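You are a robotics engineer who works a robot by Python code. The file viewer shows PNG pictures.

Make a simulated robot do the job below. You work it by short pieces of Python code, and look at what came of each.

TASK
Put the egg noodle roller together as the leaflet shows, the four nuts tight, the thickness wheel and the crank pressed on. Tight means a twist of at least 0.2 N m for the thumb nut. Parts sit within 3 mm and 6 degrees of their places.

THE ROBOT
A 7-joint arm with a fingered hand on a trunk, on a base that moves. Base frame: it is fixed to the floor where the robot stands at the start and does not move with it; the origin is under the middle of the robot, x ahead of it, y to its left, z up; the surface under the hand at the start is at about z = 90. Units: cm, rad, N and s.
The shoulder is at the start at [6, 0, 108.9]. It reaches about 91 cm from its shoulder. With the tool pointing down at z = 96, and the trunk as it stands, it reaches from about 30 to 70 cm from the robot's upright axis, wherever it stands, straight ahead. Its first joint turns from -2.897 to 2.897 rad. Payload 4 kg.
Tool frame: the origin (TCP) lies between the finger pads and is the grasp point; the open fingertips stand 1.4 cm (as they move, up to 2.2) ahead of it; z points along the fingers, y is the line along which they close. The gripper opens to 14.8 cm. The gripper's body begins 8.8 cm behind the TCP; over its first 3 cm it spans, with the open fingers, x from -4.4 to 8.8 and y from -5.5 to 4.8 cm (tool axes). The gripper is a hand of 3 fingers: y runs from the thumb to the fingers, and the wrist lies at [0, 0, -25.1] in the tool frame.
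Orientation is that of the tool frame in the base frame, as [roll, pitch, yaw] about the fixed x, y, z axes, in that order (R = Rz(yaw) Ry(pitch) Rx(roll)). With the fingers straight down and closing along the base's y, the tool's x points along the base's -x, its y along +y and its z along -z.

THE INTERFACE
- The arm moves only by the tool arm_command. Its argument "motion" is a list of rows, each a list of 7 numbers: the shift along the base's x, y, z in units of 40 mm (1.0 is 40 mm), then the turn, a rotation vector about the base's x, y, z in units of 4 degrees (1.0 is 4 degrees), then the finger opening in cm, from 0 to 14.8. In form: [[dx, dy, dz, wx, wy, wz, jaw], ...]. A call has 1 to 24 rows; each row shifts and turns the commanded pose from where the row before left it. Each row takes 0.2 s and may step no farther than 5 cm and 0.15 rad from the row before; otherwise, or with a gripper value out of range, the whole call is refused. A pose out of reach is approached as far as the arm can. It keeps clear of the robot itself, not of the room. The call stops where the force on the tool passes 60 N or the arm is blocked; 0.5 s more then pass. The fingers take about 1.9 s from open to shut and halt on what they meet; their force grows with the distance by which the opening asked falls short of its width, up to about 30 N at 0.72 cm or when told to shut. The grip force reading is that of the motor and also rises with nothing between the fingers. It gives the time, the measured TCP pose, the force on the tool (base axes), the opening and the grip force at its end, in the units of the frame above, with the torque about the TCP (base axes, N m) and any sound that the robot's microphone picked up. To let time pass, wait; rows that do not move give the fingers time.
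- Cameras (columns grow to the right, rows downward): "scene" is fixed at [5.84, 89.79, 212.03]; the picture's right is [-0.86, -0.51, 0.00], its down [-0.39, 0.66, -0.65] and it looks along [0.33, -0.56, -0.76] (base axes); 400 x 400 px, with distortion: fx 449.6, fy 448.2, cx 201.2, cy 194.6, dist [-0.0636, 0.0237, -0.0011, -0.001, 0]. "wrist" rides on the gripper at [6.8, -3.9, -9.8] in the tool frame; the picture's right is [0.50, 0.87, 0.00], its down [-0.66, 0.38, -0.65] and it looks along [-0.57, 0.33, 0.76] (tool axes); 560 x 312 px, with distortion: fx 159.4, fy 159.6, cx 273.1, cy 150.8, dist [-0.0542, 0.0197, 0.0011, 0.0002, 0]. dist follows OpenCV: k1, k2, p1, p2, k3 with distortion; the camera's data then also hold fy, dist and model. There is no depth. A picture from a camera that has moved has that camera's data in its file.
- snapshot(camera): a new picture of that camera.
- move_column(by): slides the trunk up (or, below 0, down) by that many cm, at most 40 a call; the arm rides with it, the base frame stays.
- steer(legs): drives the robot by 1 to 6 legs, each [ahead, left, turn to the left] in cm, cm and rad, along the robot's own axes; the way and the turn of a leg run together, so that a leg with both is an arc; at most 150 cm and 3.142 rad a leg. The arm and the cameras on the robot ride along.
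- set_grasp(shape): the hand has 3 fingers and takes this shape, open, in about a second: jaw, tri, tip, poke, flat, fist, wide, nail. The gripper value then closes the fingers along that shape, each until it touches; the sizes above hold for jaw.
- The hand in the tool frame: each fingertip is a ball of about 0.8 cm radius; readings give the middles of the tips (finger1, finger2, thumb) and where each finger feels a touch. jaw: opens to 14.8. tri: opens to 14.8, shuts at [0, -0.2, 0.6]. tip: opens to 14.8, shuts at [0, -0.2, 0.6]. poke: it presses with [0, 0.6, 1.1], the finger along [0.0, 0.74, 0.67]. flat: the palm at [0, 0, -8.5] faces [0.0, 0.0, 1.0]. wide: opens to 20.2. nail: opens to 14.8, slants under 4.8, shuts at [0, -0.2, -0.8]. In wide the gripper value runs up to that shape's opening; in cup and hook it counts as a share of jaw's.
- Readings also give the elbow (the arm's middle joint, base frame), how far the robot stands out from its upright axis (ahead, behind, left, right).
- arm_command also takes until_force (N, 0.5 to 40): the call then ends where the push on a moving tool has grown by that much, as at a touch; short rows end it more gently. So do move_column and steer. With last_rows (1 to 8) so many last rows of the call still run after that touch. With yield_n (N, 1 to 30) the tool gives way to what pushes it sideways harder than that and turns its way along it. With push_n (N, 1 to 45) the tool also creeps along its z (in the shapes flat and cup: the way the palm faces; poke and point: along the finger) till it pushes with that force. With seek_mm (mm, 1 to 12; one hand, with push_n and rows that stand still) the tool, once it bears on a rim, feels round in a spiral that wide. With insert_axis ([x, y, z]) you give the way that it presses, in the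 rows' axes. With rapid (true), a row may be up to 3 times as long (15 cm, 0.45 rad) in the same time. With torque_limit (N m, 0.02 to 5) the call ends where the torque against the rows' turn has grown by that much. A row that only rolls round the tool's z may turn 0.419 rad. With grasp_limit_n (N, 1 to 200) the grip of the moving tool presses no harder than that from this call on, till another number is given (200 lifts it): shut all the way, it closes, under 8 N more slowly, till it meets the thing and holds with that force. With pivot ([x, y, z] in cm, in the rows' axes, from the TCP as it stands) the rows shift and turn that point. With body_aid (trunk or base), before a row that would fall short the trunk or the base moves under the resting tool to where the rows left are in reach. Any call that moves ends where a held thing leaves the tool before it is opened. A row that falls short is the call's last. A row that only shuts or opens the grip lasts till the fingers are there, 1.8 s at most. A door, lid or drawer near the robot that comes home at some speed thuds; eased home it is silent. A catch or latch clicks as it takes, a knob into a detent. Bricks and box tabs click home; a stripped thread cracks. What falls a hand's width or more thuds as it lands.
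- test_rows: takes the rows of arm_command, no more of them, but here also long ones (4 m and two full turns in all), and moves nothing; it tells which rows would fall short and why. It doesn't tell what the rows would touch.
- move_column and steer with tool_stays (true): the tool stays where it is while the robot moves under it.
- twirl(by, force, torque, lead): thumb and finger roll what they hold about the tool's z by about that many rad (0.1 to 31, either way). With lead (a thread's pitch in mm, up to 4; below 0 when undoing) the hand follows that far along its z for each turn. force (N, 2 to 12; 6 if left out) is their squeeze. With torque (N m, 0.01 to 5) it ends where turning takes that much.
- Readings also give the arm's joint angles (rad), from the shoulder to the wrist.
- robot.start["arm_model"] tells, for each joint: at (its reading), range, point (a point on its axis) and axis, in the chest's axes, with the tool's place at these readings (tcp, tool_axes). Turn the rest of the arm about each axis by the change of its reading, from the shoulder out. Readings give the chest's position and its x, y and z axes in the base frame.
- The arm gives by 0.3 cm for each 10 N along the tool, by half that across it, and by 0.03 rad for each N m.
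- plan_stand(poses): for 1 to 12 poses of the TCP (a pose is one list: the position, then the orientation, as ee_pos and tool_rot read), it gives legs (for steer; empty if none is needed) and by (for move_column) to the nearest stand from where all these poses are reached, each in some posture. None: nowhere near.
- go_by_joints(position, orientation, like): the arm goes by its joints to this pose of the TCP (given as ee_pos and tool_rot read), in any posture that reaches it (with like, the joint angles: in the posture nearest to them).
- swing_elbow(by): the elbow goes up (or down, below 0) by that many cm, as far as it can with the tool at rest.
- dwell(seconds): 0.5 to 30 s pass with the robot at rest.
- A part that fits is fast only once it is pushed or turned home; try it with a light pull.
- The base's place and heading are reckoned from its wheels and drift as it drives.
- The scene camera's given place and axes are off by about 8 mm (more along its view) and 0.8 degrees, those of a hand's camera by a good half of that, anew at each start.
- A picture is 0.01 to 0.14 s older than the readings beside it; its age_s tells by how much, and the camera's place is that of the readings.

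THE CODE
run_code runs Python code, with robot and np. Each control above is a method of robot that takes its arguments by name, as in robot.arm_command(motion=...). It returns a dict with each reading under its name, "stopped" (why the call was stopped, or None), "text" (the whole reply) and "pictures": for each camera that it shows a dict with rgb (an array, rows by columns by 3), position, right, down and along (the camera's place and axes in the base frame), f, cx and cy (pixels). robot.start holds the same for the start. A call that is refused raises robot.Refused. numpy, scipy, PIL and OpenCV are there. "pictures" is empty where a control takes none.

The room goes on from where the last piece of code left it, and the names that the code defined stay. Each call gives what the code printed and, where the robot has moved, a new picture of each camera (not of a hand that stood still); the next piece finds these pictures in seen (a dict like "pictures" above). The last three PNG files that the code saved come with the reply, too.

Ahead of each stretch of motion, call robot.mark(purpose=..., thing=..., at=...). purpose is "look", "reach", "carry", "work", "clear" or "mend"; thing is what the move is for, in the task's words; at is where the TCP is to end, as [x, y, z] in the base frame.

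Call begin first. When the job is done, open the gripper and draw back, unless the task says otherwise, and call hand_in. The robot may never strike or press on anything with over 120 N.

Request:
begin()

```text
The code runs in /workdir/runs/start0.
clock: 0.0
ee_pos: [24.7, -22.98, 119.34]
tool_rot: [-3.141, 0.002, -3.142]
force: [0.0, -0.3, 0.0]
ft_torque: [-0.01, 0.01, 0.0]
gripper_width: 14.82
gripper_force: 0.1
shape: jaw
fingertips: [[7.12, 4.19, 0.63], [-7.1, 4.06, 0.54], [-0.05, -8.24, 0.51]]
joint angles: [-0.094, -0.293, -0.759, 1.824, -0.201, 1.534, -2.208]
elbow: [-0.83, -3.16, 142.13]
trunk travel left (down, up): [-52.4, 6.6]
robot x, y, heading: [-0.39, 0.04, -0.001]
stands out: [33.0, 28.5, 32.0, 32.1]
chest position: [0.02, -0.06, 109.02]
chest axes: [[1.0, 0.0, 0.0], [0.0, 1.0, 0.0], [0.0, 0.0, 1.0]]
at 0 s; pictures: scene, wrist
```

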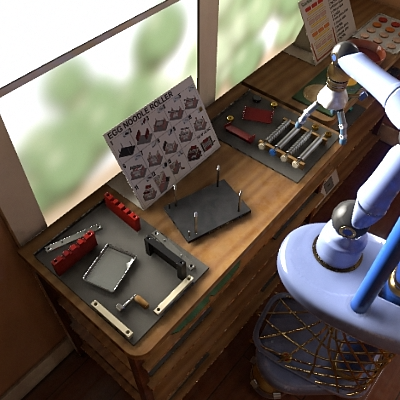

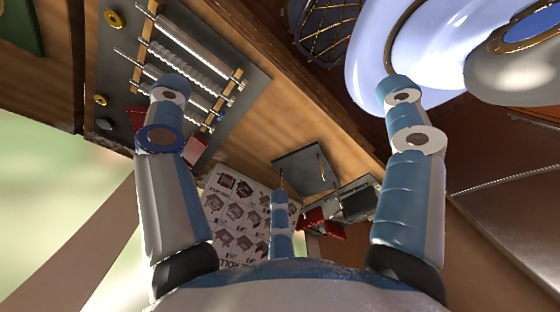

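```python
import cv2, numpy as np
from PIL import Image
print(robot.start.keys())
for k,v in robot.start.items():
    if k!='pictures': print(k, v)
P=robot.start['pictures']
for k in P: print(k,{a:b for a,b in P[k].items() if a!='rgb'})
def up(img,box=None,s=3,name='a.png'):
    im=Image.fromarray(img)
    if box: im=im.crop(box)
    im=im.resize((int(im.width*s),int(im.height*s)),Image.LANCZOS); im.save(name)
up(P['scene']['rgb'],None,3,'scene.png')
up(P['scene']['rgb'],(95,65,235,215),8,'leaf.png')
up(P['wrist']['rgb'],None,3,'wrist.png')
```

```text
dict_keys(['stopped', 'text', 'clock', 'ee_pos', 'tool_rot', 'force', 'ft_torque', 'gripper_width', 'gripper_force', 'shape', 'fingertips', 'joint angles', 'elbow', 'trunk travel left (down, up)', 'robot x, y, heading', 'stands out', 'chest position', 'chest axes', 'pictures', 'arm_model'])
stopped None
text clock: 0.0
ee_pos: [24.7, -22.98, 119.34]
tool_rot: [-3.141, 0.002, -3.142]
force: [0.0, -0.3, 0.0]
ft_torque: [-0.01, 0.01, 0.0]
gripper_width: 14.82
gripper_force: 0.1
shape: jaw
fingertips: [[7.12, 4.19, 0.63], [-7.1, 4.06, 0.54], [-0.05, -8.24, 0.51]]
joint angles: [-0.094, -0.293, -0.759, 1.824, -0.201, 1.534, -2.208]
elbow: [-0.83, -3.16, 142.13]
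trunk travel left (down, up): [-52.4, 6.6]
robot x, y, heading: [-0.39, 0.04, -0.001]
stands out: [33.0, 28.5, 32.0, 32.1]
chest position: [0.02, -0.06, 109.02]
chest axes: [[1.0, 0.0, 0.0], [0.0, 1.0, 0.0], [0.0, 0.0, 1.0]]
clock 0.0
ee_pos [24.7, -22.98, 119.34]
tool_rot [-3.141, 0.002, -3.142]
force [0.0, -0.3, 0.0]
ft_torque [-0.01, 0.01, 0.0]
gripper_width 14.82
gripper_force 0.1
shape jaw
fingertips [[7.12, 4.19, 0.63], [-7.1, 4.06, 0.54], [-0.05, -8.24, 0.51]]
joint angles [-0.094, -0.293, -0.759, 1.824, -0.201, 1.534, -2.208]
elbow [-0.83, -3.16, 142.13]
trunk travel left (down, up) [-52.4, 6.6]
robot x, y, heading [-0.39, 0.04, -0.001]
stands out [33.0, 28.5, 32.0, 32.1]
chest position [0.02, -0.06, 109.02]
chest axes [[1.0, 0.0, 0.0], [0.0, 1.0, 0.0], [0.0, 0.0, 1.0]]
arm_model {'at': [-0.09407, -0.29409, -0.75974, 1.82422, -0.20106, 1.53414, -2.20714], 'range': [[-2.86234, 2.86234], [-1.46608, 2.05949], [-2.56563, 2.56563], [0.03491, 2.56563], [-2.86234, 2.86234], [-2.00713, 2.00713], [-3.00197, 3.00197]], 'point': [[6.0, 0.0, -16.17], [6.0, 0.0, 0.02], [3.09, -0.28, 9.68], [-0.95, -3.19, 33.0], [7.04, -10.0, 36.2], [24.72, -23.06, 35.39], [24.72, -23.06, 28.39]], 'axis': [[0.0, 0.0, -1.0], [-0.094, 0.9956, 0.0], [-0.2885, -0.0273, 0.9571], [0.5882, 0.7837, 0.1996], [0.8037, -0.5939, -0.0366], [0.5943, 0.8043, 0.0001], [0.0001, 0.0, -1.0]], 'slides': [False, False, False, False, False, False, False], 'tcp': [24.72, -23.05, 10.33], 'tool_axes': [[-1.0, 0.0, -0.0001], [0.0, 1.0, 0.0], [0.0001, 0.0, -1.0]]}
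scene {'position': array([  5.84,  89.79, 212.03]), 'right': array([-0.8615, -0.5078,  0.    ]), 'down': array([-0.3876,  0.6575, -0.6461]), 'along': array([ 0.3281, -0.5566, -0.7632]), 'f': 449.6, 'cx': 201.2, 'cy': 194.6, 'fy': 448.2, 'dist': array([-0.0636,  0.0237, -0.0011, -0.001 ,  0.    ]), 'model': 'radial', 'age_s': 0.028}
wrist {'position': array([ 17.89, -26.94, 129.09]), 'right': array([-0.4994,  0.8663, -0.0009]), 'down': array([0.6552, 0.3785, 0.6537]), 'along': array([ 0.5668,  0.3259, -0.7567]), 'f': 159.4, 'cx': 273.1, 'cy': 150.8, 'fy': 159.6, 'dist': array([-0.0542,  0.0197,  0.0011,  0.0002,  0.    ]), 'model': 'radial', 'age_s': 0.048}
at 0 s; pictures: scene.png, leaf.png, wrist.png
```

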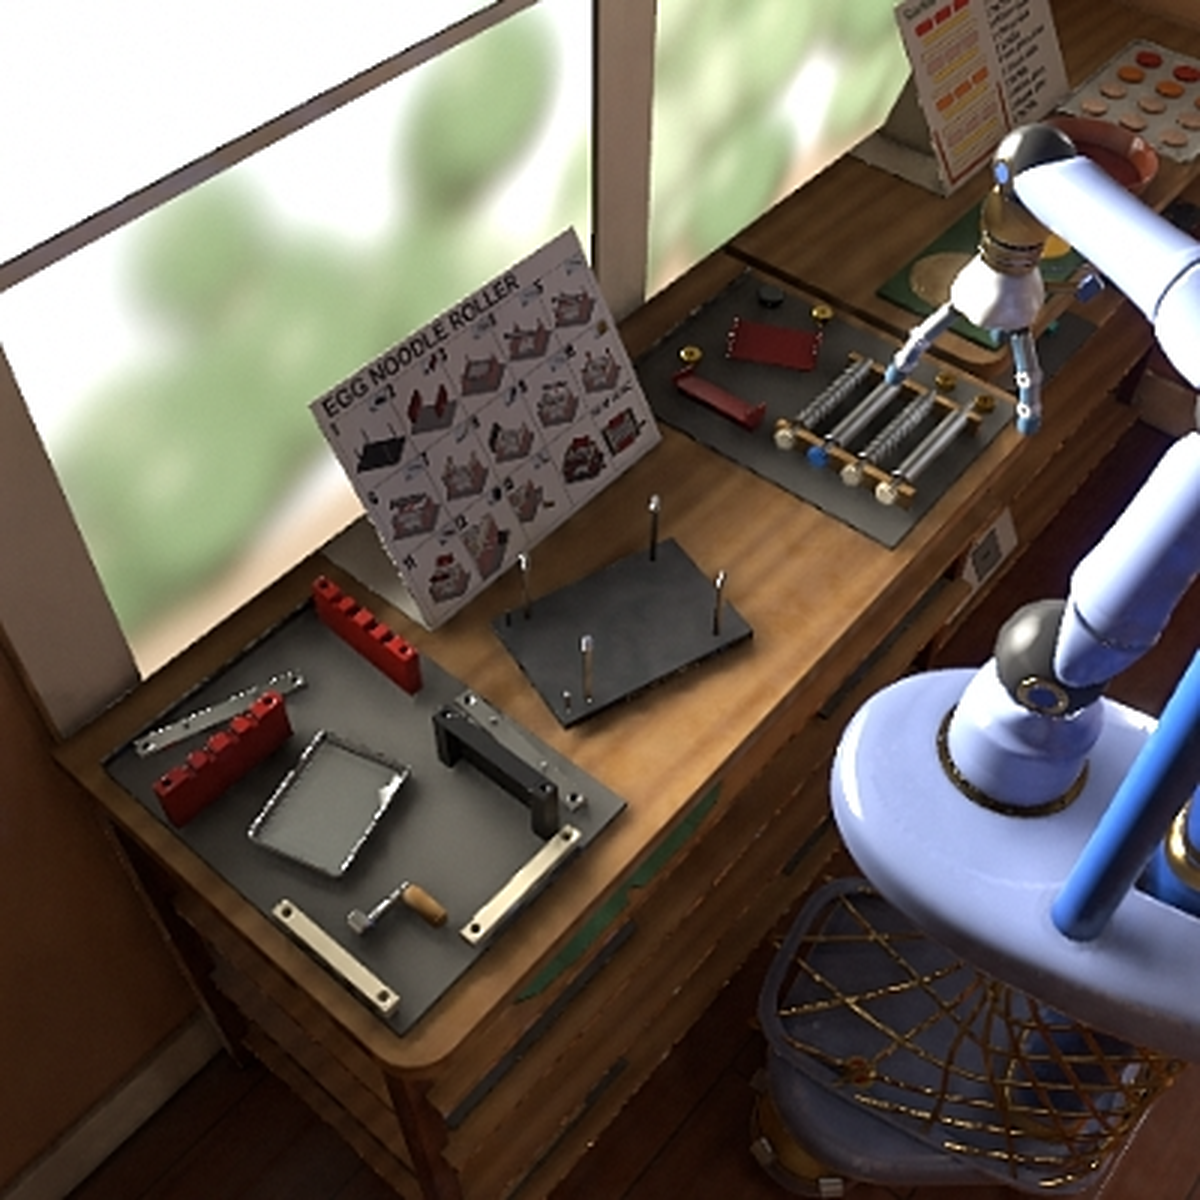

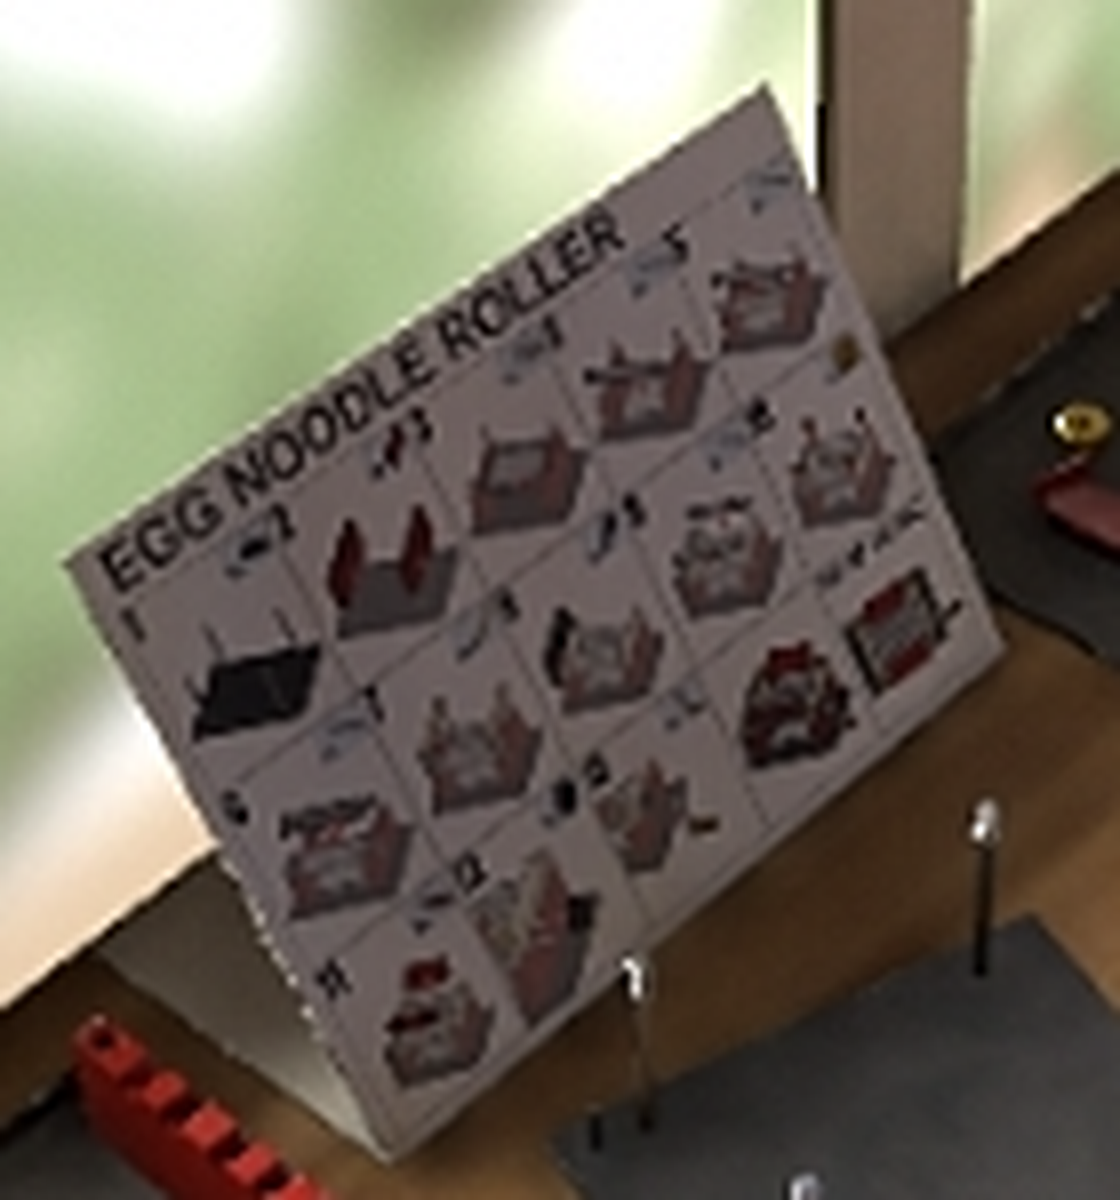

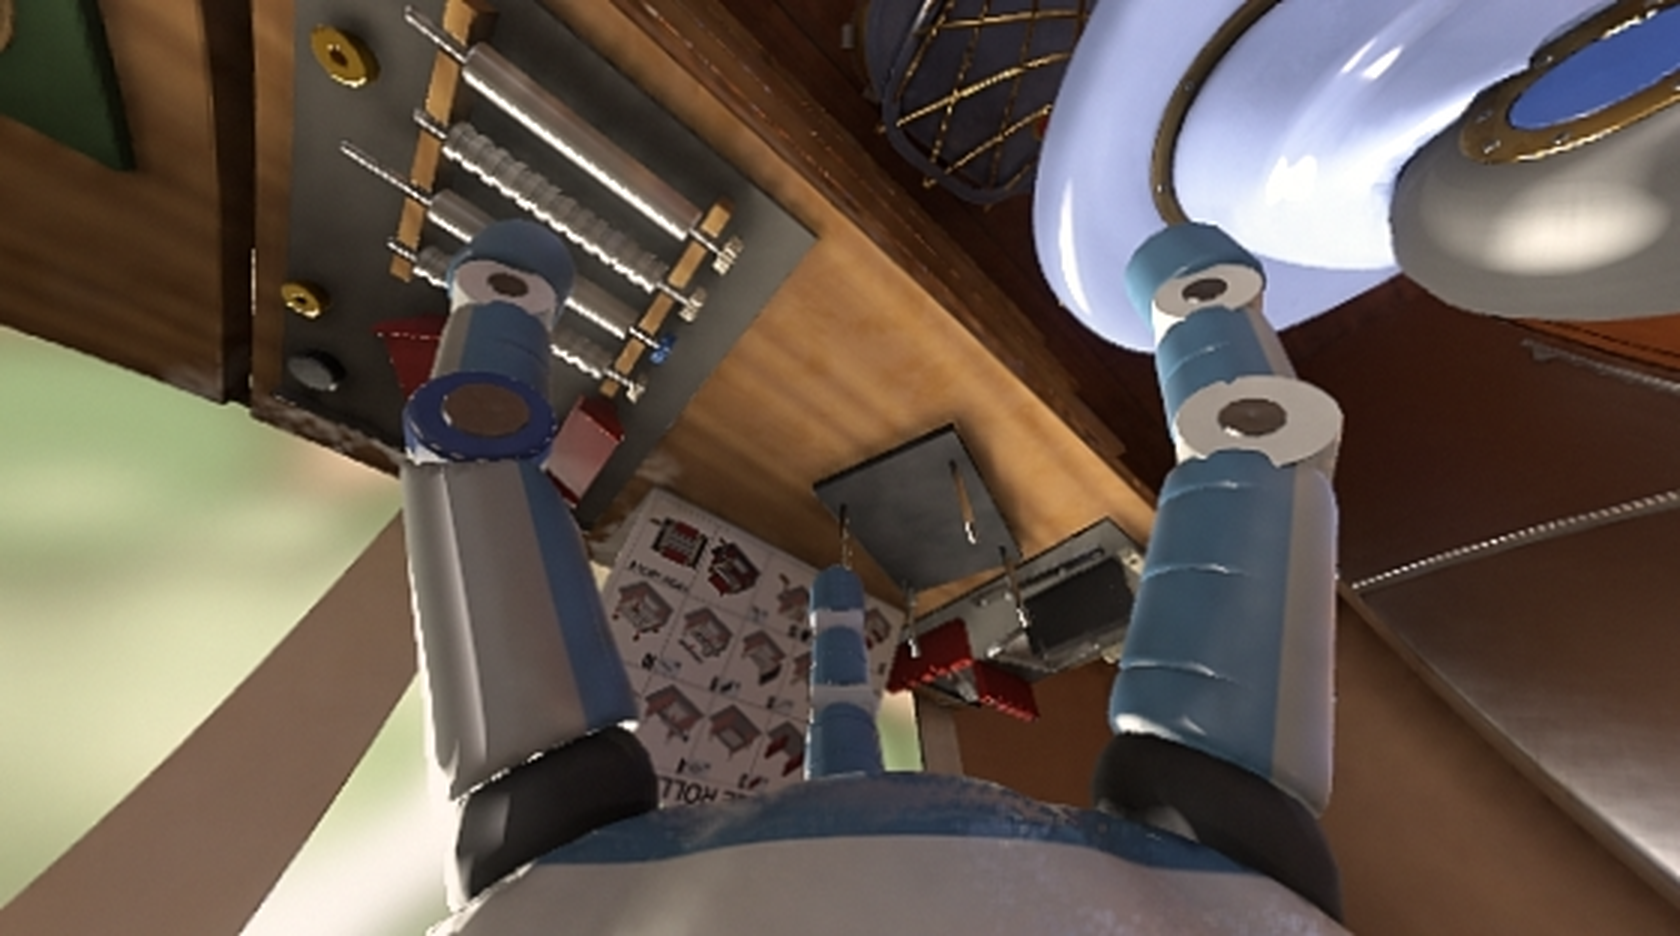

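```python
from scipy.spatial.transform import Rotation as Rot
import pickle, os
def K(c): return np.array([[c['f'],0,c['cx']],[0,c['fy'],c['cy']],[0,0,1.]])
def Rc(c): return np.array([c['right'],c['down'],c['along']])
def proj(c,p):
    p=np.asarray(p,float); sh=p.shape[:-1]
    q=(p.reshape(-1,3)-c['position'])@Rc(c).T
    x=q[:,0]/q[:,2]; y=q[:,1]/q[:,2]
    k1,k2,p1,p2,k3=c['dist']; r2=x*x+y*y
    f=1+k1*r2+k2*r2**2+k3*r2**3
    xd=x*f+2*p1*x*y+p2*(r2+2*x*x); yd=y*f+p1*(r2+2*y*y)+2*p2*x*y
    u=np.stack([c['f']*xd+c['cx'],c['fy']*yd+c['cy']],-1)
    u[q[:,2]<=0.1]=-1e4
    return u.reshape(sh+(2,))
def ray(c,uv):
    uv=np.asarray(uv,float).reshape(-1,1,2)
    n=cv2.undistortPointsIter(uv,K(c),np.array(c['dist']),None,None,(3,100,1e-9)).reshape(-1,2)
    d=np.c_[n,np.ones(len(n))]@Rc(c)
    return d/np.linalg.norm(d,axis=1,keepdims=True)
def onz(c,uv,z):
    d=ray(c,uv); t=(z-c['position'][2])/d[:,2]
    r=c['position']+d*t[:,None]
    return r[0] if len(r)==1 else r
def tri(obs):
    A=np.zeros((3,3));b=np.zeros(3)
    for c,uv in obs:
        d=ray(c,uv)[0]; M=np.eye(3)-np.outer(d,d); A+=M; b+=M@c['position']
    p=np.linalg.solve(A,b)
    return p,[np.round(proj(c,p)-np.array(uv),1) for c,uv in obs]
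def plane(c,o,ex,ey,w,h,s):
    # o: top left corner; ex, ey unit vectors of picture right / down
    X,Y=np.meshgrid(np.arange(int(w*s))/s,np.arange(int(h*s))/s)
    p=np.array(o)+X[...,None]*np.array(ex)+Y[...,None]*np.array(ey)
    u=proj(c,p).astype(np.float32)
    return cv2.remap(c['rgb'],u[...,0],u[...,1],cv2.INTER_CUBIC)
def gam(im,g): return (255*(im/255.)**g).astype(np.uint8)
def top(c,x0,x1,y0,y1,z,s=20,name=None,grid=5,g=0.75):
    # up = +x, left = +y
    im=plane(c,[x1,y1,z],[0,-1,0],[-1,0,0],y1-y0,x1-x0,s)
    im=np.ascontiguousarray(gam(im,g))
    if grid:
        for x in np.arange(np.ceil(x0/grid)*grid,x1,grid):
            r=int(round((x1-x)*s)); cv2.putText(im,'%g'%x,(2,r+4),0,0.45,(255,255,0),1)
            for y in np.arange(np.ceil(y0/grid)*grid,y1,grid):
                cc=int(round((y1-y)*s)); cv2.drawMarker(im,(cc,r),(0,255,255),cv2.MARKER_CROSS,5,1)
        for y in np.arange(np.ceil(y0/grid)*grid,y1,grid):
            cc=int(round((y1-y)*s)); cv2.putText(im,'%g'%y,(cc-10,12),0,0.45,(255,255,0),1)
    if name: Image.fromarray(im).save(name)
    return im
S0=P['scene']; W0=P['wrist']
top(S0,20,85,-50,70,90,13,'top.png')
# triangulate some points
for n,a,b in [('base c1',(752/3,632/3),(953/3,424/3)),('base c2',(672/3,538/3),(813/3,485/3)),('mat',(892/3,547/3),(818/3,237/3)),('leaf br',(663/3,440/3),(657/3,488/3)),('stud',(722/3,572/3),(972/3,543/3))]:
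    print(n,tri([(S0,np.array(a)-.33),(W0,np.array(b)-.33)]))
```

```text
base c1 (array([38.2535484 , -0.55028296, 90.66482362]), [array([3.3, 3.1]), array([-3.2,  4. ])])
base c2 (array([53.41984448, -8.58258857, 90.22725247]), [array([2.2, 3.5]), array([-2.8,  3.3])])
mat (array([ 29.47421258, -21.49688311,  90.29083532]), [array([3.8, 2.5]), array([-3.6,  6.3])])
leaf br (array([ 63.71519758, -24.17563169,  89.12274671]), [array([1. , 2.6]), array([-2.3,  2.2])])
stud (array([ 42.01970556,   2.20908206, 101.95625606]), [array([2.2, 2.7]), array([-2.6,  3.2])])
at 0 s; pictures: top.png
```

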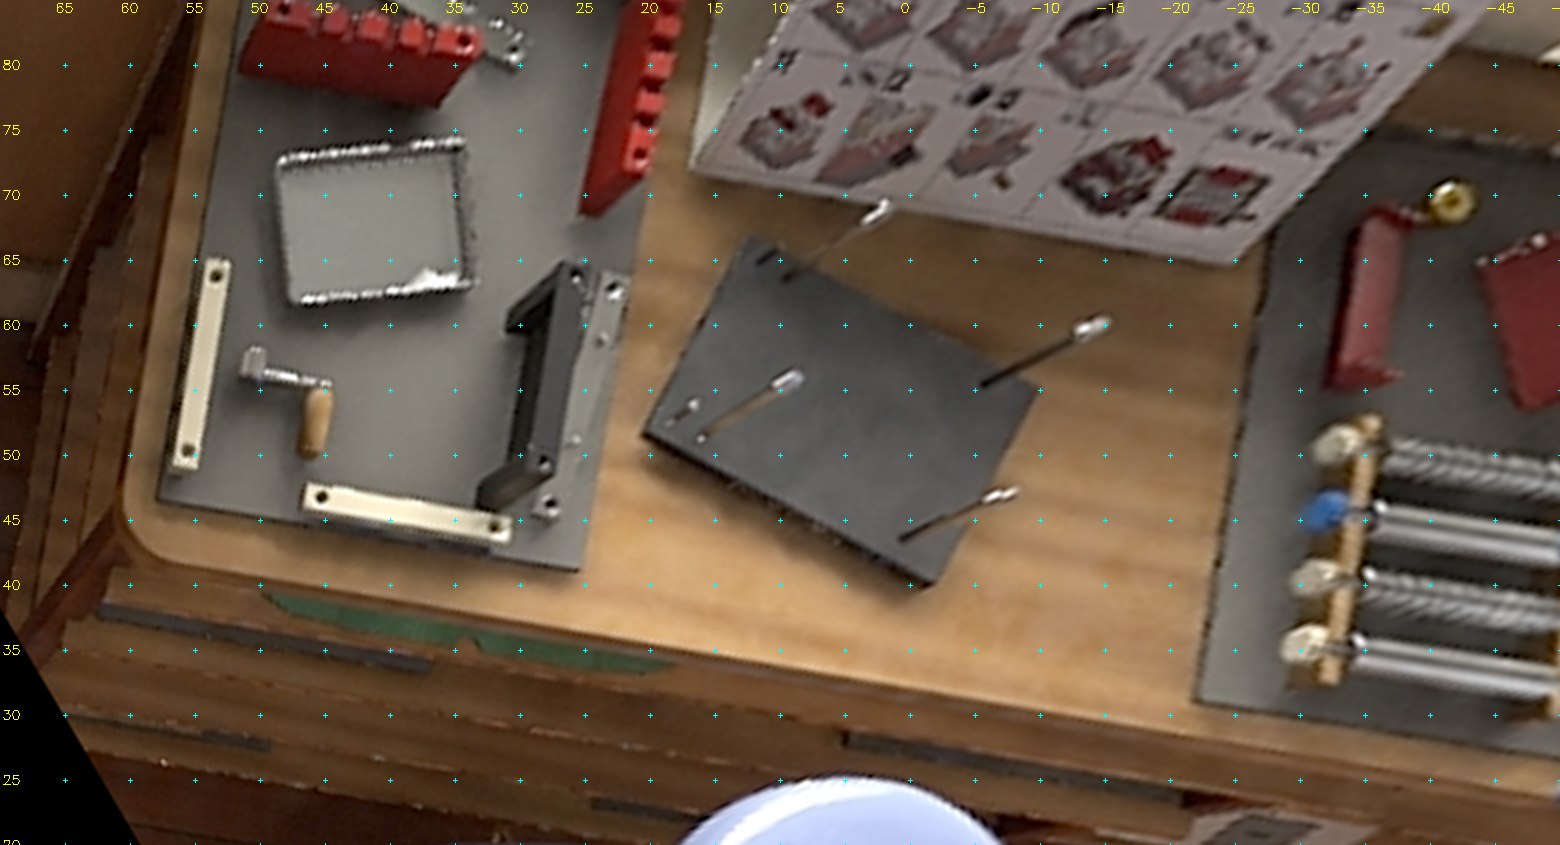

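```python
from scipy.optimize import least_squares
cs=np.array([(309,405),(571,227),(663,440),(430,629)])/3-.33
def leafpts(x):
    o=np.array([x[0],x[1],90.3]); a=x[2]; t=x[3]
    ex=np.array([np.sin(a),-np.cos(a),0]); back=np.array([np.cos(a),np.sin(a),0])
    upv=np.cos(t)*np.array([0,0,1])+np.sin(t)*back
    w,h=x[4],x[5]
    return np.array([o+h*upv,o+h*upv+w*ex,o+w*ex,o]),ex,upv
r=least_squares(lambda x:(proj(S0,leafpts(x)[0])-cs).ravel(),[71,17,-.17,.3,42,30])
print(r.x,r.fun); LP,Lex,Lup=leafpts(r.x); print(LP,Lex,Lup,np.cross(Lex,Lup))
im=plane(S0,LP[0],Lex,-Lup,r.x[4],r.x[5],30)
im=np.clip(im*1.7,0,255).astype(np.uint8)
Image.fromarray(im).save('leaf.png')
up(gam(S0['rgb'],0.7),(25,180,220,350),7,'l.png')
up(gam(S0['rgb'],0.7),(205,80,350,190),9,'r.png')
```

```text
[71.92567467 16.95537916 -0.18127442  0.52575854 41.84070587 29.90445562] [-0.4203621  -0.18998041  0.40945494  0.27858033 -0.41118706 -0.1895499
  0.4295043   0.10941441]
[[ 86.68788902  14.24966523 116.16566461]
 [ 79.14471028 -26.90546959 116.16566461]
 [ 64.38249592 -24.19975566  90.3       ]
 [ 71.92567467  16.95537916  90.3       ]] [-0.18028326 -0.98361474  0.        ] [ 0.49364598 -0.09047862  0.8649435 ] [-0.85077117  0.15593483  0.50186924]
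at 0 s; pictures: leaf.png, l.png, r.png
```

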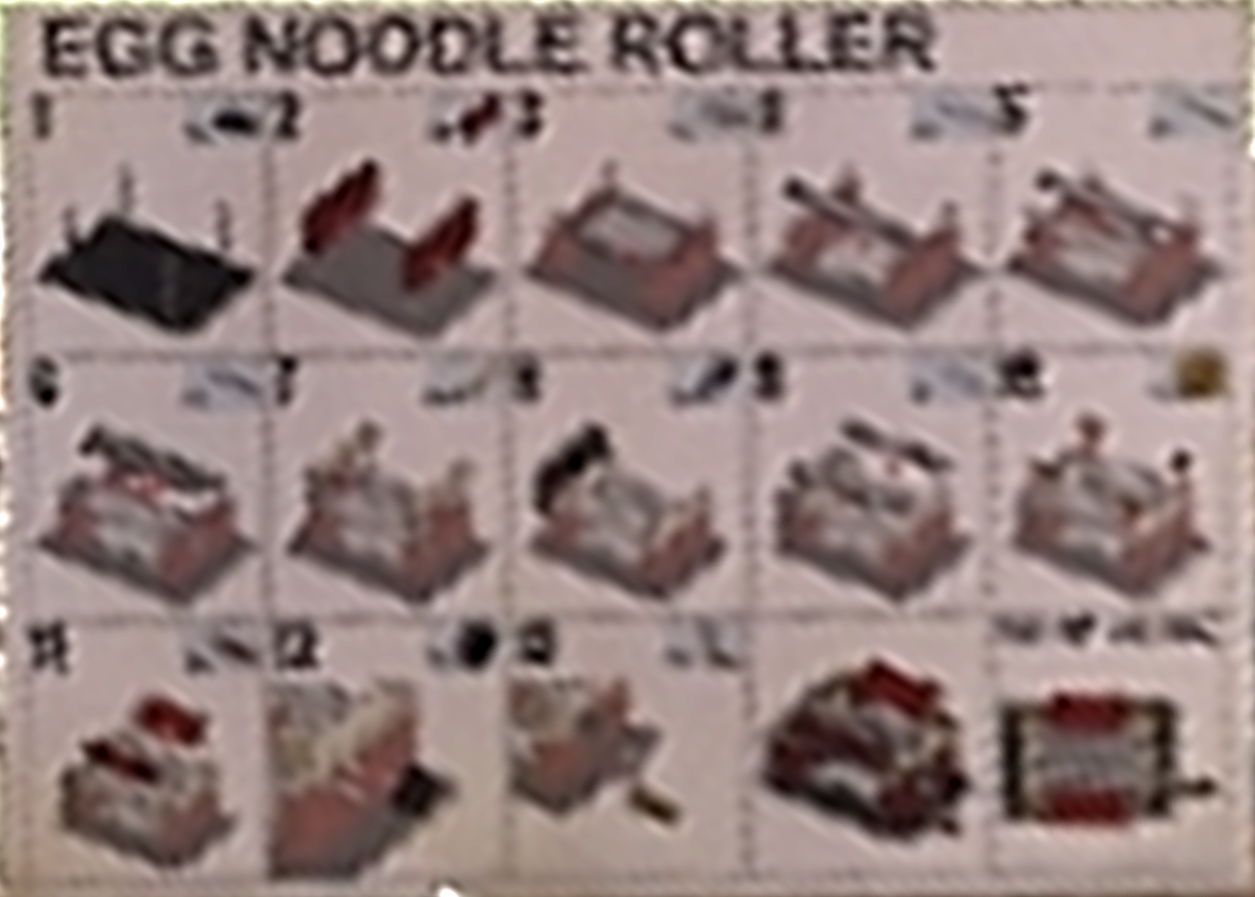

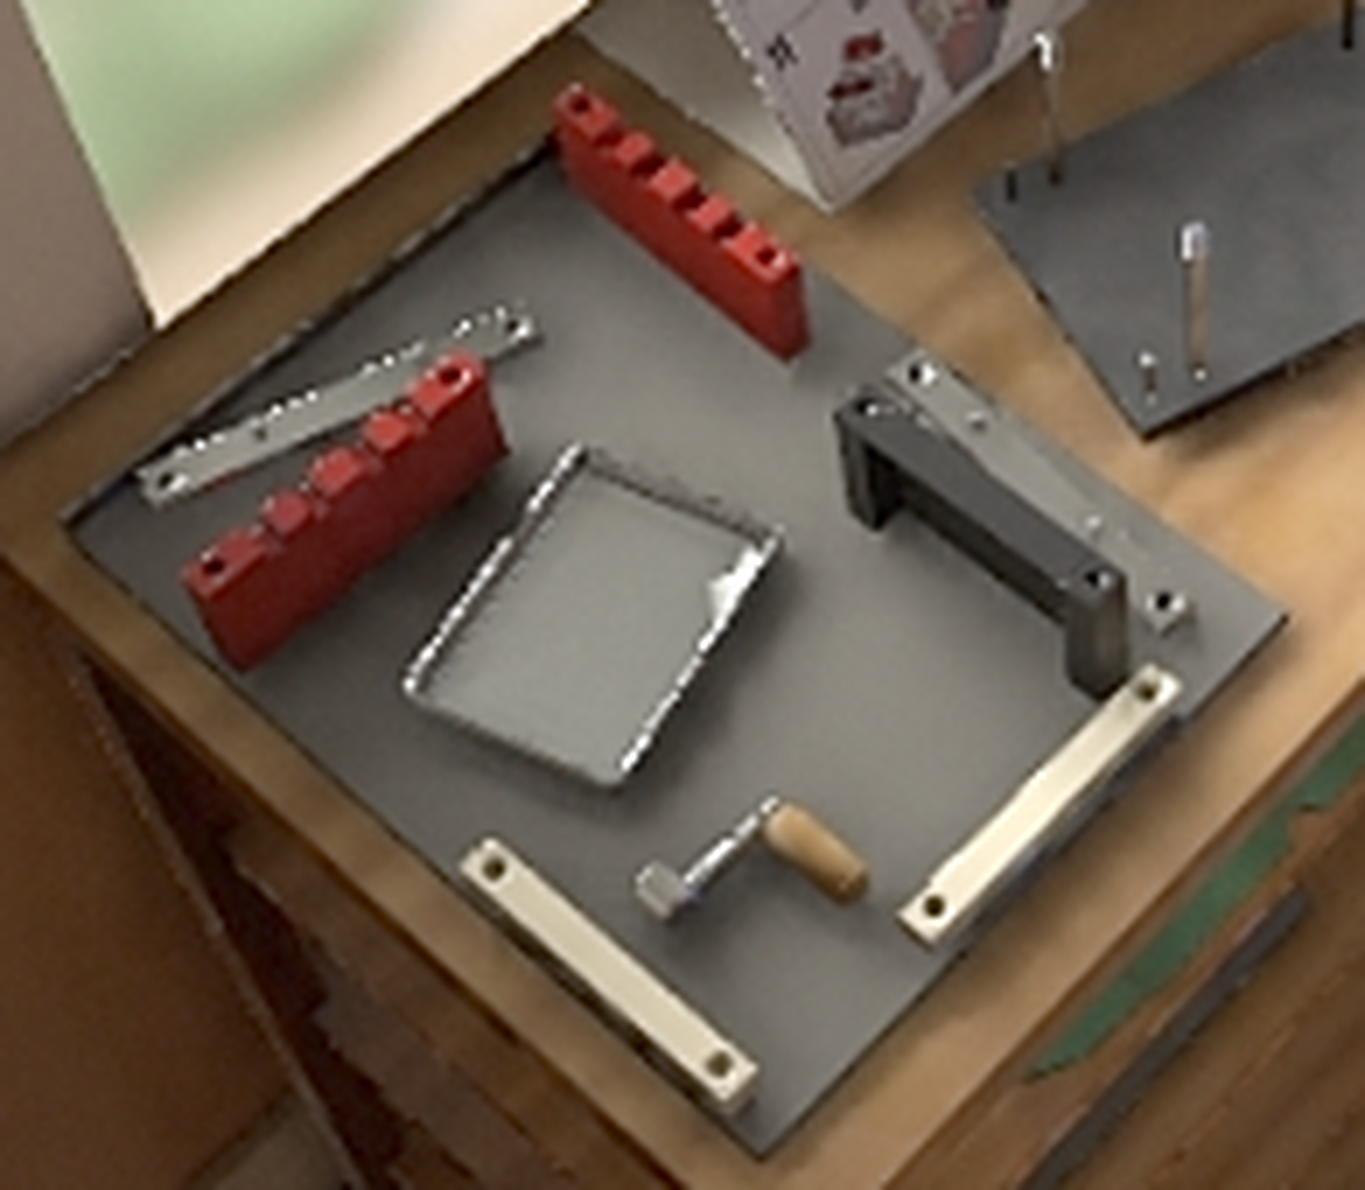

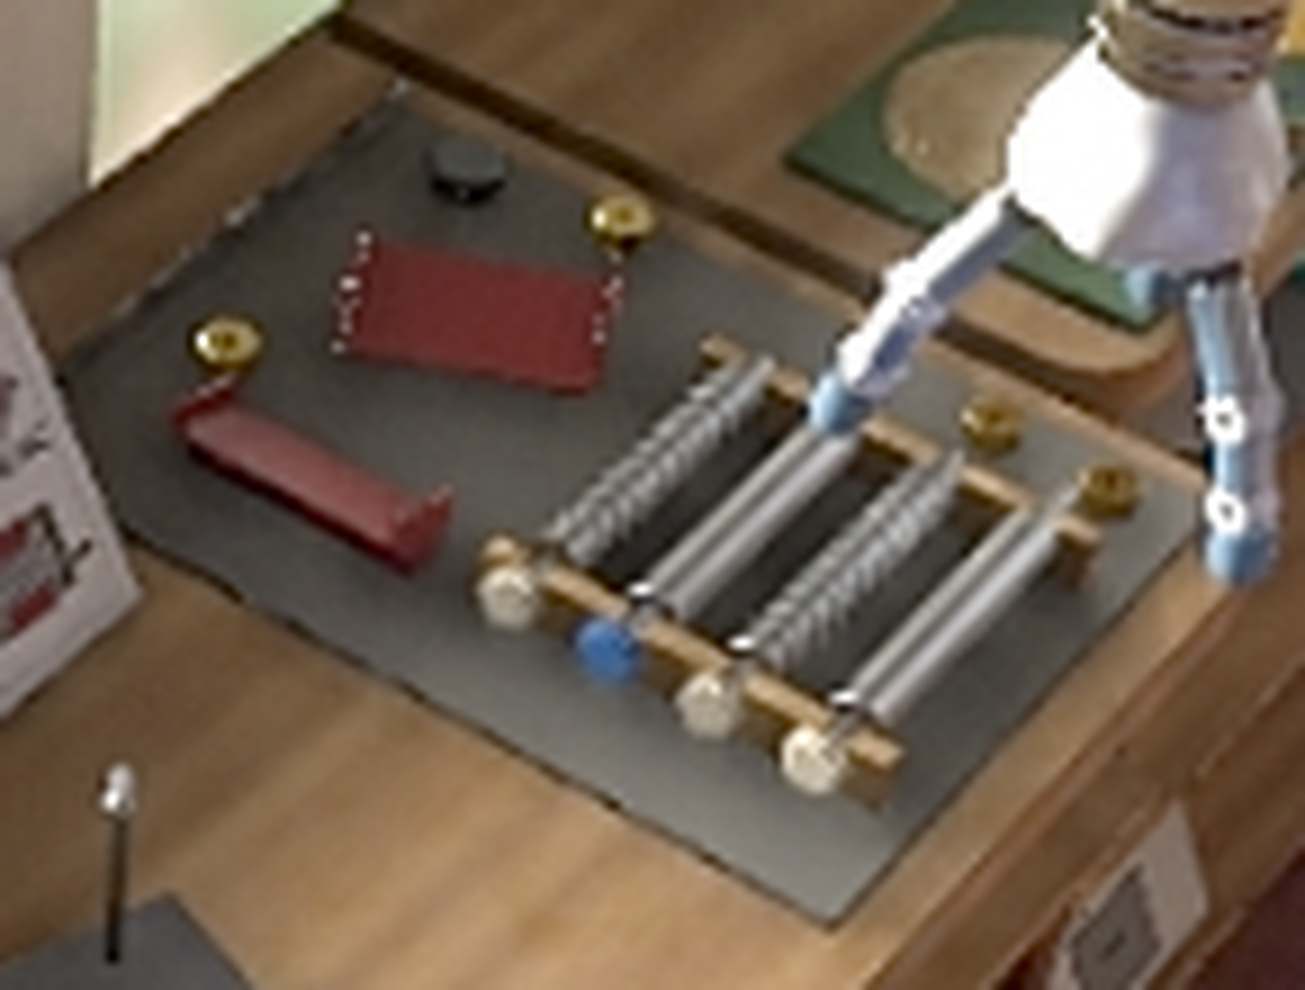

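```python
def RM(rpy): return Rot.from_euler('xyz',rpy).as_matrix()
def rpy(R): return Rot.from_matrix(R).as_euler('xyz')
def Rz(a): return Rot.from_rotvec([0,0,a]).as_matrix()
def RV(v): return Rot.from_rotvec(v).as_matrix()
def unit(v): v=np.array(v,float); return v/np.linalg.norm(v)
class St: pass
st=St(); st.r=robot.start; st.p=np.array(robot.start['ee_pos']); st.R=RM(robot.start['tool_rot']); st.jaw=14.8
RCT0=st.R.T@Rc(W0).T; PCT0=st.R.T@(W0['position']-st.p)
print(RCT0.round(4),PCT0)
PICS=[]
def upd(r,show=True):
    st.r=r; st.p=np.array(r['ee_pos'],float); st.R=RM(r['tool_rot'])
    if show:
        print('t',r['clock'],'pos',r['ee_pos'],'rot',r['tool_rot'],'F',r['force'],'T',r['ft_torque'],'w',r['gripper_width'],'g',r['gripper_force'],'stop',r['stopped'])
        known=('clock','ee_pos','tool_rot','force','ft_torque','gripper_width','gripper_force','shape','fingertips','joint angles','elbow','trunk travel','robot x, y','stands out','chest ')
        for l in r['text'].split('\n'):
            if not l.startswith(known): print('   |',l)
    return r
def mkrows(wps,jaw=None,v=4.0,w=0.13,ease=True,p0=None,R0=None,j0=None,rnd=0.0,nmin=1):
    """wps: list of (p,R[,jaw]); returns rows along the path, corners rounded by rnd cm"""
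    p=st.p if p0 is None else np.array(p0,float); R=st.R if R0 is None else R0; j=st.jaw if j0 is None else j0
    if jaw is not None: j=jaw
    ps=[p];Rs=[R];js=[j]
    for wp in wps:
        ps.append(np.array(wp[0],float) if wp[0] is not None else ps[-1]); Rs.append(wp[1] if len(wp)>1 and wp[1] is not None else Rs[-1]); js.append(wp[2] if len(wp)>2 else js[-1])
    L=[max(np.linalg.norm(ps[i+1]-ps[i])/v,Rot.from_matrix(Rs[i+1]@Rs[i].T).magnitude()/w,1e-3) for i in range(len(wps))]
    cum=np.r_[0,np.cumsum(L)]; T=cum[-1]
    def at(s):
        s=min(max(s,0),T); i=min(np.searchsorted(cum,s,side='right')-1,len(L)-1); f=(s-cum[i])/L[i]
        return ps[i]+f*(ps[i+1]-ps[i]),RV(f*Rot.from_matrix(Rs[i+1]@Rs[i].T).as_rotvec())@Rs[i],js[i]+f*(js[i+1]-js[i])
    if ease and T>2.0:
        n=int(np.ceil(T+1.6)); wt=np.ones(n); wt[0]=.45; wt[-1]=.3; wt[-2]=.65
    else:
        n=max(nmin,int(np.ceil(T))); wt=np.ones(n)
    ss=np.cumsum(wt)/wt.sum()*T
    rows=[];pp,RR=p,R
    for s in ss:
        q,Q,jj=at(s)
        if rnd>0:
            h=min(rnd/v,s,T-s)
            if h>1e-6: q=np.mean([at(s+d)[0] for d in np.linspace(-h,h,9)],0)
        rows.append(list((q-pp)/4)+list(Rot.from_matrix(Q@RR.T).as_rotvec()/np.radians(4))+[float(np.clip(jj,0,20.2))]); pp,RR=q,Q
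    return [[float(x) for x in r_] for r_ in rows]
def run(rows,show=True,**kw):
    for i in range(0,len(rows),24):
        r=robot.arm_command(motion=rows[i:i+24],**kw); st.jaw=rows[min(i+23,len(rows)-1)][6]
        upd(r,show and (i+24>=len(rows) or r['stopped'] is not None))
        if r['stopped']: break
    return r
def go(wps,jaw=None,v=4.0,w=0.13,rnd=0,ease=True,hold=0,show=True,**kw):
    rows=mkrows(wps,jaw,v,w,ease,rnd=rnd); rows+=[[0]*6+[rows[-1][6]]]*hold
    return run(rows,show,**kw)
def test(wps,**kw):
    rows=mkrows(wps,v=30,w=0.6,ease=False,**kw); print(robot.test_rows(motion=rows)['text'])
def snap(cam='wrist'):
    r=robot.snapshot(camera=cam); c=dict(r['pictures'][cam]) if 'pictures' in r else dict(r)
    c['tp']=st.p.copy(); c['tR']=st.R.copy(); c['cam']=cam; c['base']=st.r['robot x, y, heading']; c['tips']=st.r['fingertips']; c['q']=st.r['joint angles']
    PICS.append(c); print('pic',len(PICS)-1,cam); return c
for c,n in((S0,'scene'),(W0,'wrist')):
    c=dict(c); c.update(tp=st.p.copy(),tR=st.R.copy(),cam=n,base=st.r['robot x, y, heading'],tips=st.r['fingertips'],q=st.r['joint angles']); PICS.append(c)
def campose(cp,along,right):
    a=unit(along); r_=unit(np.array(right)-np.dot(right,a)*a); d=np.cross(a,r_)
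    R=np.array([r_,d,a]).T@RCT0.T
    R=Rot.from_matrix(R).as_matrix()
    return np.array(cp)-R@PCT0,R
Ln=np.cross(Lex,Lup)
def leafview(v,dist,steep,u=21):
    t=LP[0]+u*Lex-v*Lup
    d=-Ln*np.cos(steep)-Lup*np.sin(steep)
    a=-Ln*np.cos(steep-0.38)-Lup*np.sin(steep-0.38)
    return campose(t-d*dist,a,-Lex)
p1,R1=leafview(7.4,17.5,0)
print(p1,rpy(R1),(p1-LP[0])@Ln)
test([(p1,R1)])
```

```text
[[ 4.998e-01 -6.564e-01 -5.652e-01]
 [ 8.661e-01  3.784e-01  3.266e-01]
 [-6.000e-04 -6.526e-01  7.576e-01]] [ 6.78887274 -3.96855944 -9.761247  ]
[ 76.5003592   -5.19351954 116.31934626] [2.73336218 0.60329963 2.30810332] 5.712515054727374
every row is in reach
fingertips at the last pose, as now bent (base frame): [[75.1, 2.2, 113.1], [83.0, -6.5, 121.1], [72.6, -11.8, 113.1]]
at 0 s; pictures: scene, wrist
```

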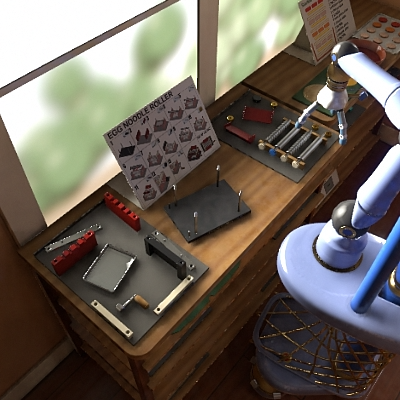

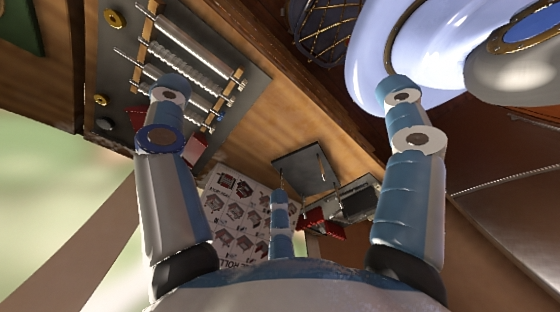

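```python
robot.mark(purpose='look',thing='leaflet',at=[float(x) for x in p1])
pm=st.p+0.55*(p1-st.p); Rm=RV(0.45*Rot.from_matrix(R1@st.R.T).as_rotvec())@st.R
go([(pm,Rm,0.5)])
c=snap(); up(gam(c['rgb'],.8),None,3,'w.png'); s=snap('scene')
```

```text
t 2.5 pos [53.18, -13.46, 117.42] rot [3.036, 0.308, 2.821] F [0.3, -0.4, 0.5] T [0.03, 0.03, 0.0] w 1.51 g 7.4 stop None
   | joints allow a turn about the tool's z of: [5.236, -1.222]
pic 2 wrist
pic 3 scene
at 3 s; pictures: scene, wrist, w.png
```

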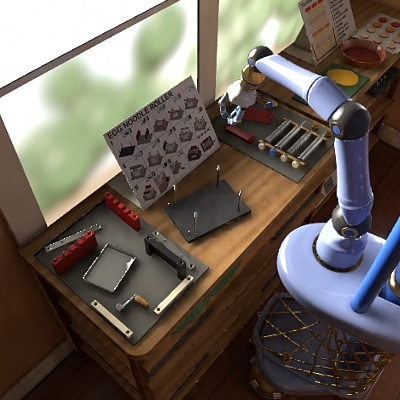

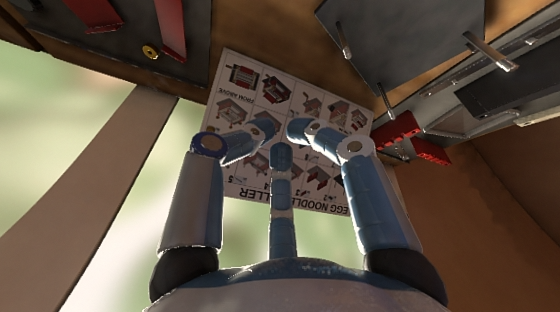

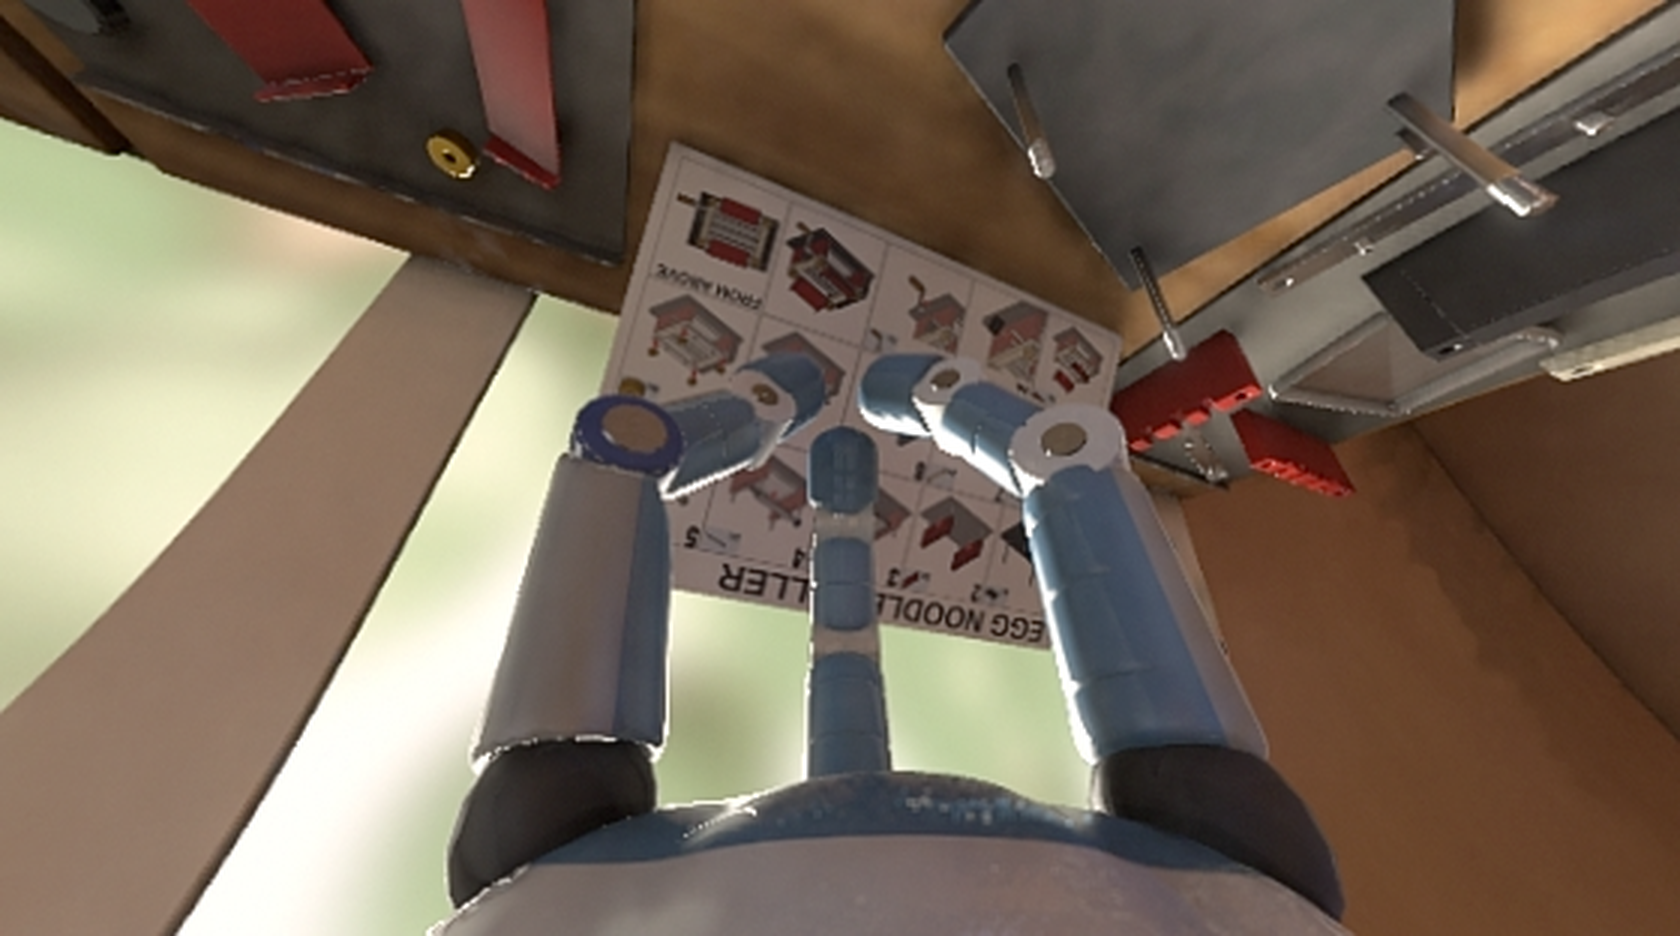

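```python
c2=PICS[2]
print(tri([(W0,np.array((657,488))/3-.33),(c2,np.array((672,141))/3-.33)]))
print(tri([(W0,np.array((813,485))/3-.33),(c2,np.array((946,38))/3-.33)]))
print(onz(c2,np.array([(672,141),(1120,335)])/3-.33,90.3))
im=plane(c2,LP[0]-3*Lex+3*Lup,Lex,-Lup,48,36,30)
im=np.ascontiguousarray(np.clip(im*1.5,0,255).astype(np.uint8))
cv2.rectangle(im,(90,90),(90+int(41.84*30),90+int(29.9*30)),(0,255,0),1)
Image.fromarray(im).save('leaf.png')
```

```text
(array([ 61.54330075, -23.95567352,  89.83266425]), [array([-0.4,  0.1]), array([ 0.6, -0.3])])
(array([52.05124777, -8.17689072, 89.59671164]), [array([0.2, 0. ]), array([-0.5,  0.1])])
[[ 61.38087613 -23.9533071   90.3       ]
 [ 68.71573701  17.04954326  90.3       ]]
at 3 s; pictures: leaf.png
```

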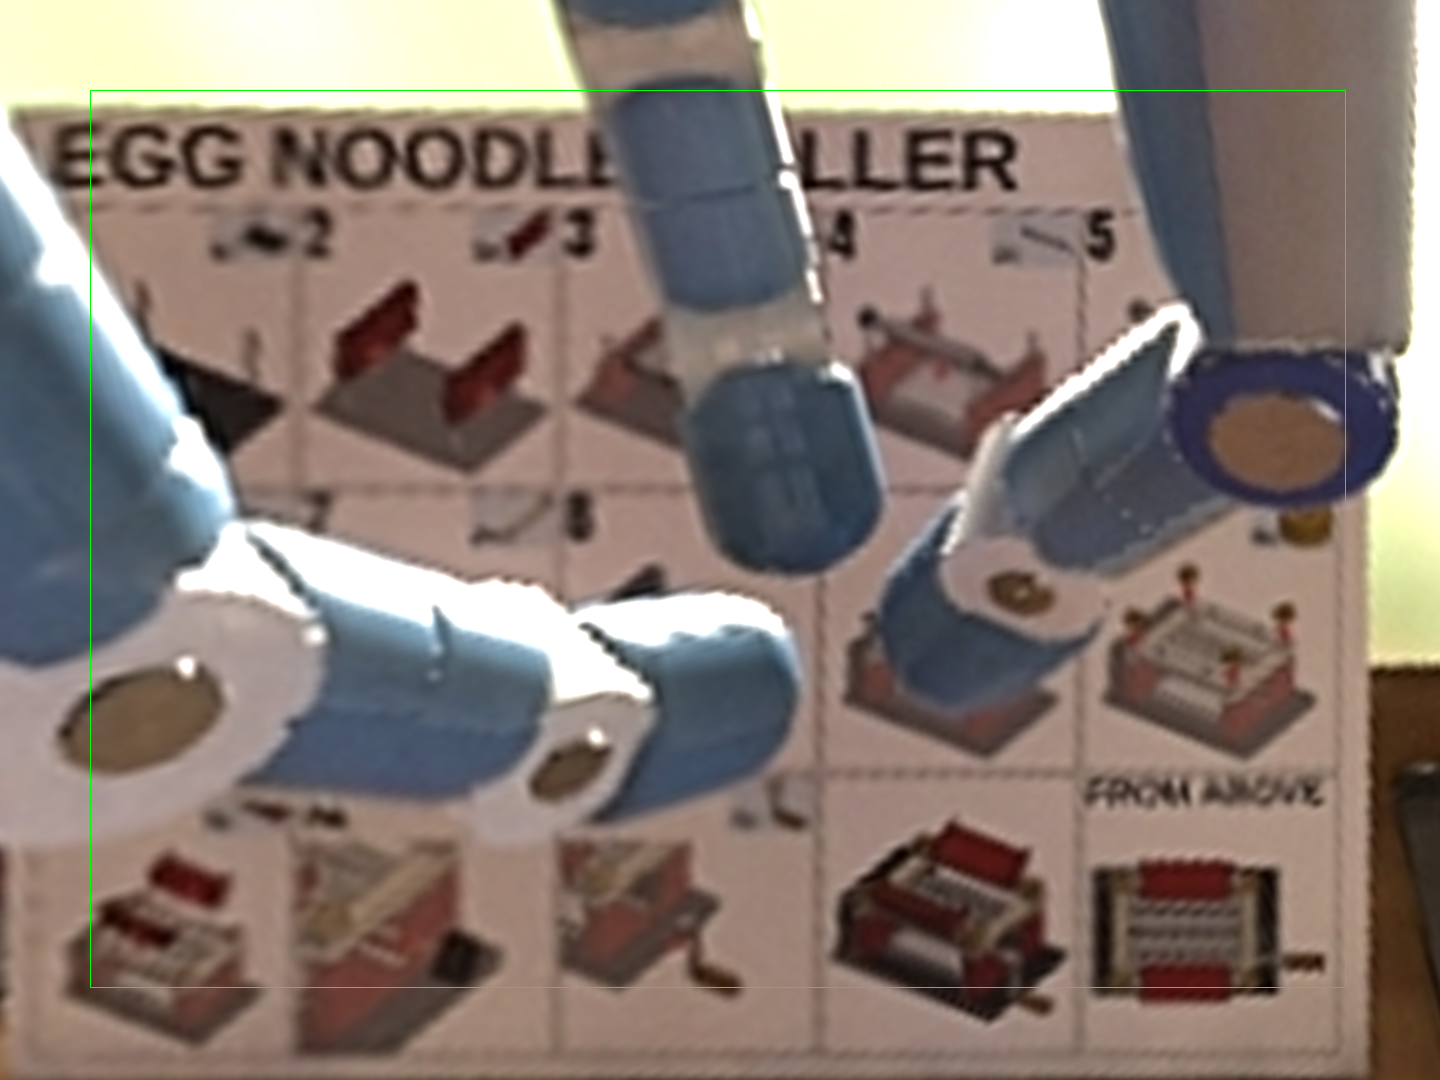

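```python
LP=LP+np.array([-3.0,0.15,-0.3])
def leafview(v,dist,steep,u=21):
    t=LP[0]+u*Lex-v*Lup
    d=-Ln*np.cos(steep)-Lup*np.sin(steep)
    a=-Ln*np.cos(steep-0.48)-Lup*np.sin(steep-0.48)
    return campose(t-d*dist,a,-Lex)
p1,R1=leafview(7.4,15.5,0)
print(p1,(p1-LP[0])@Ln)
robot.mark(purpose='look',thing='leaflet',at=[float(x) for x in p1])
go([(p1,R1,0.5)])
c=snap()
def leafim(c,v0,v1,name,s=40,u0=-1,u1=43):
    im=plane(c,LP[0]+u0*Lex-v0*Lup,Lex,-Lup,u1-u0,v1-v0,s).astype(float)
    wht=np.percentile(im.reshape(-1,3),70,axis=0)
    im=np.clip(im/wht*225,0,255).astype(np.uint8); 
    if name: Image.fromarray(im).save(name)
    return im
leafim(c,1,14,'a.png',70,-1,23);leafim(c,1,14,'b.png',70,19,43)
```

```text
[ 75.36011585  -5.38438775 116.25818792] 4.197001756591781
t 4.8 pos [75.36, -5.4, 116.4] rot [2.652, 0.682, 2.258] F [-0.2, -0.3, -0.6] T [0.01, 0.02, -0.02] w 0.65 g 0.0 stop None
   | joints allow a turn about the tool's z of: [4.538, -2.618]
pic 4 wrist
at 5 s; pictures: scene, wrist, a.png, b.png
```

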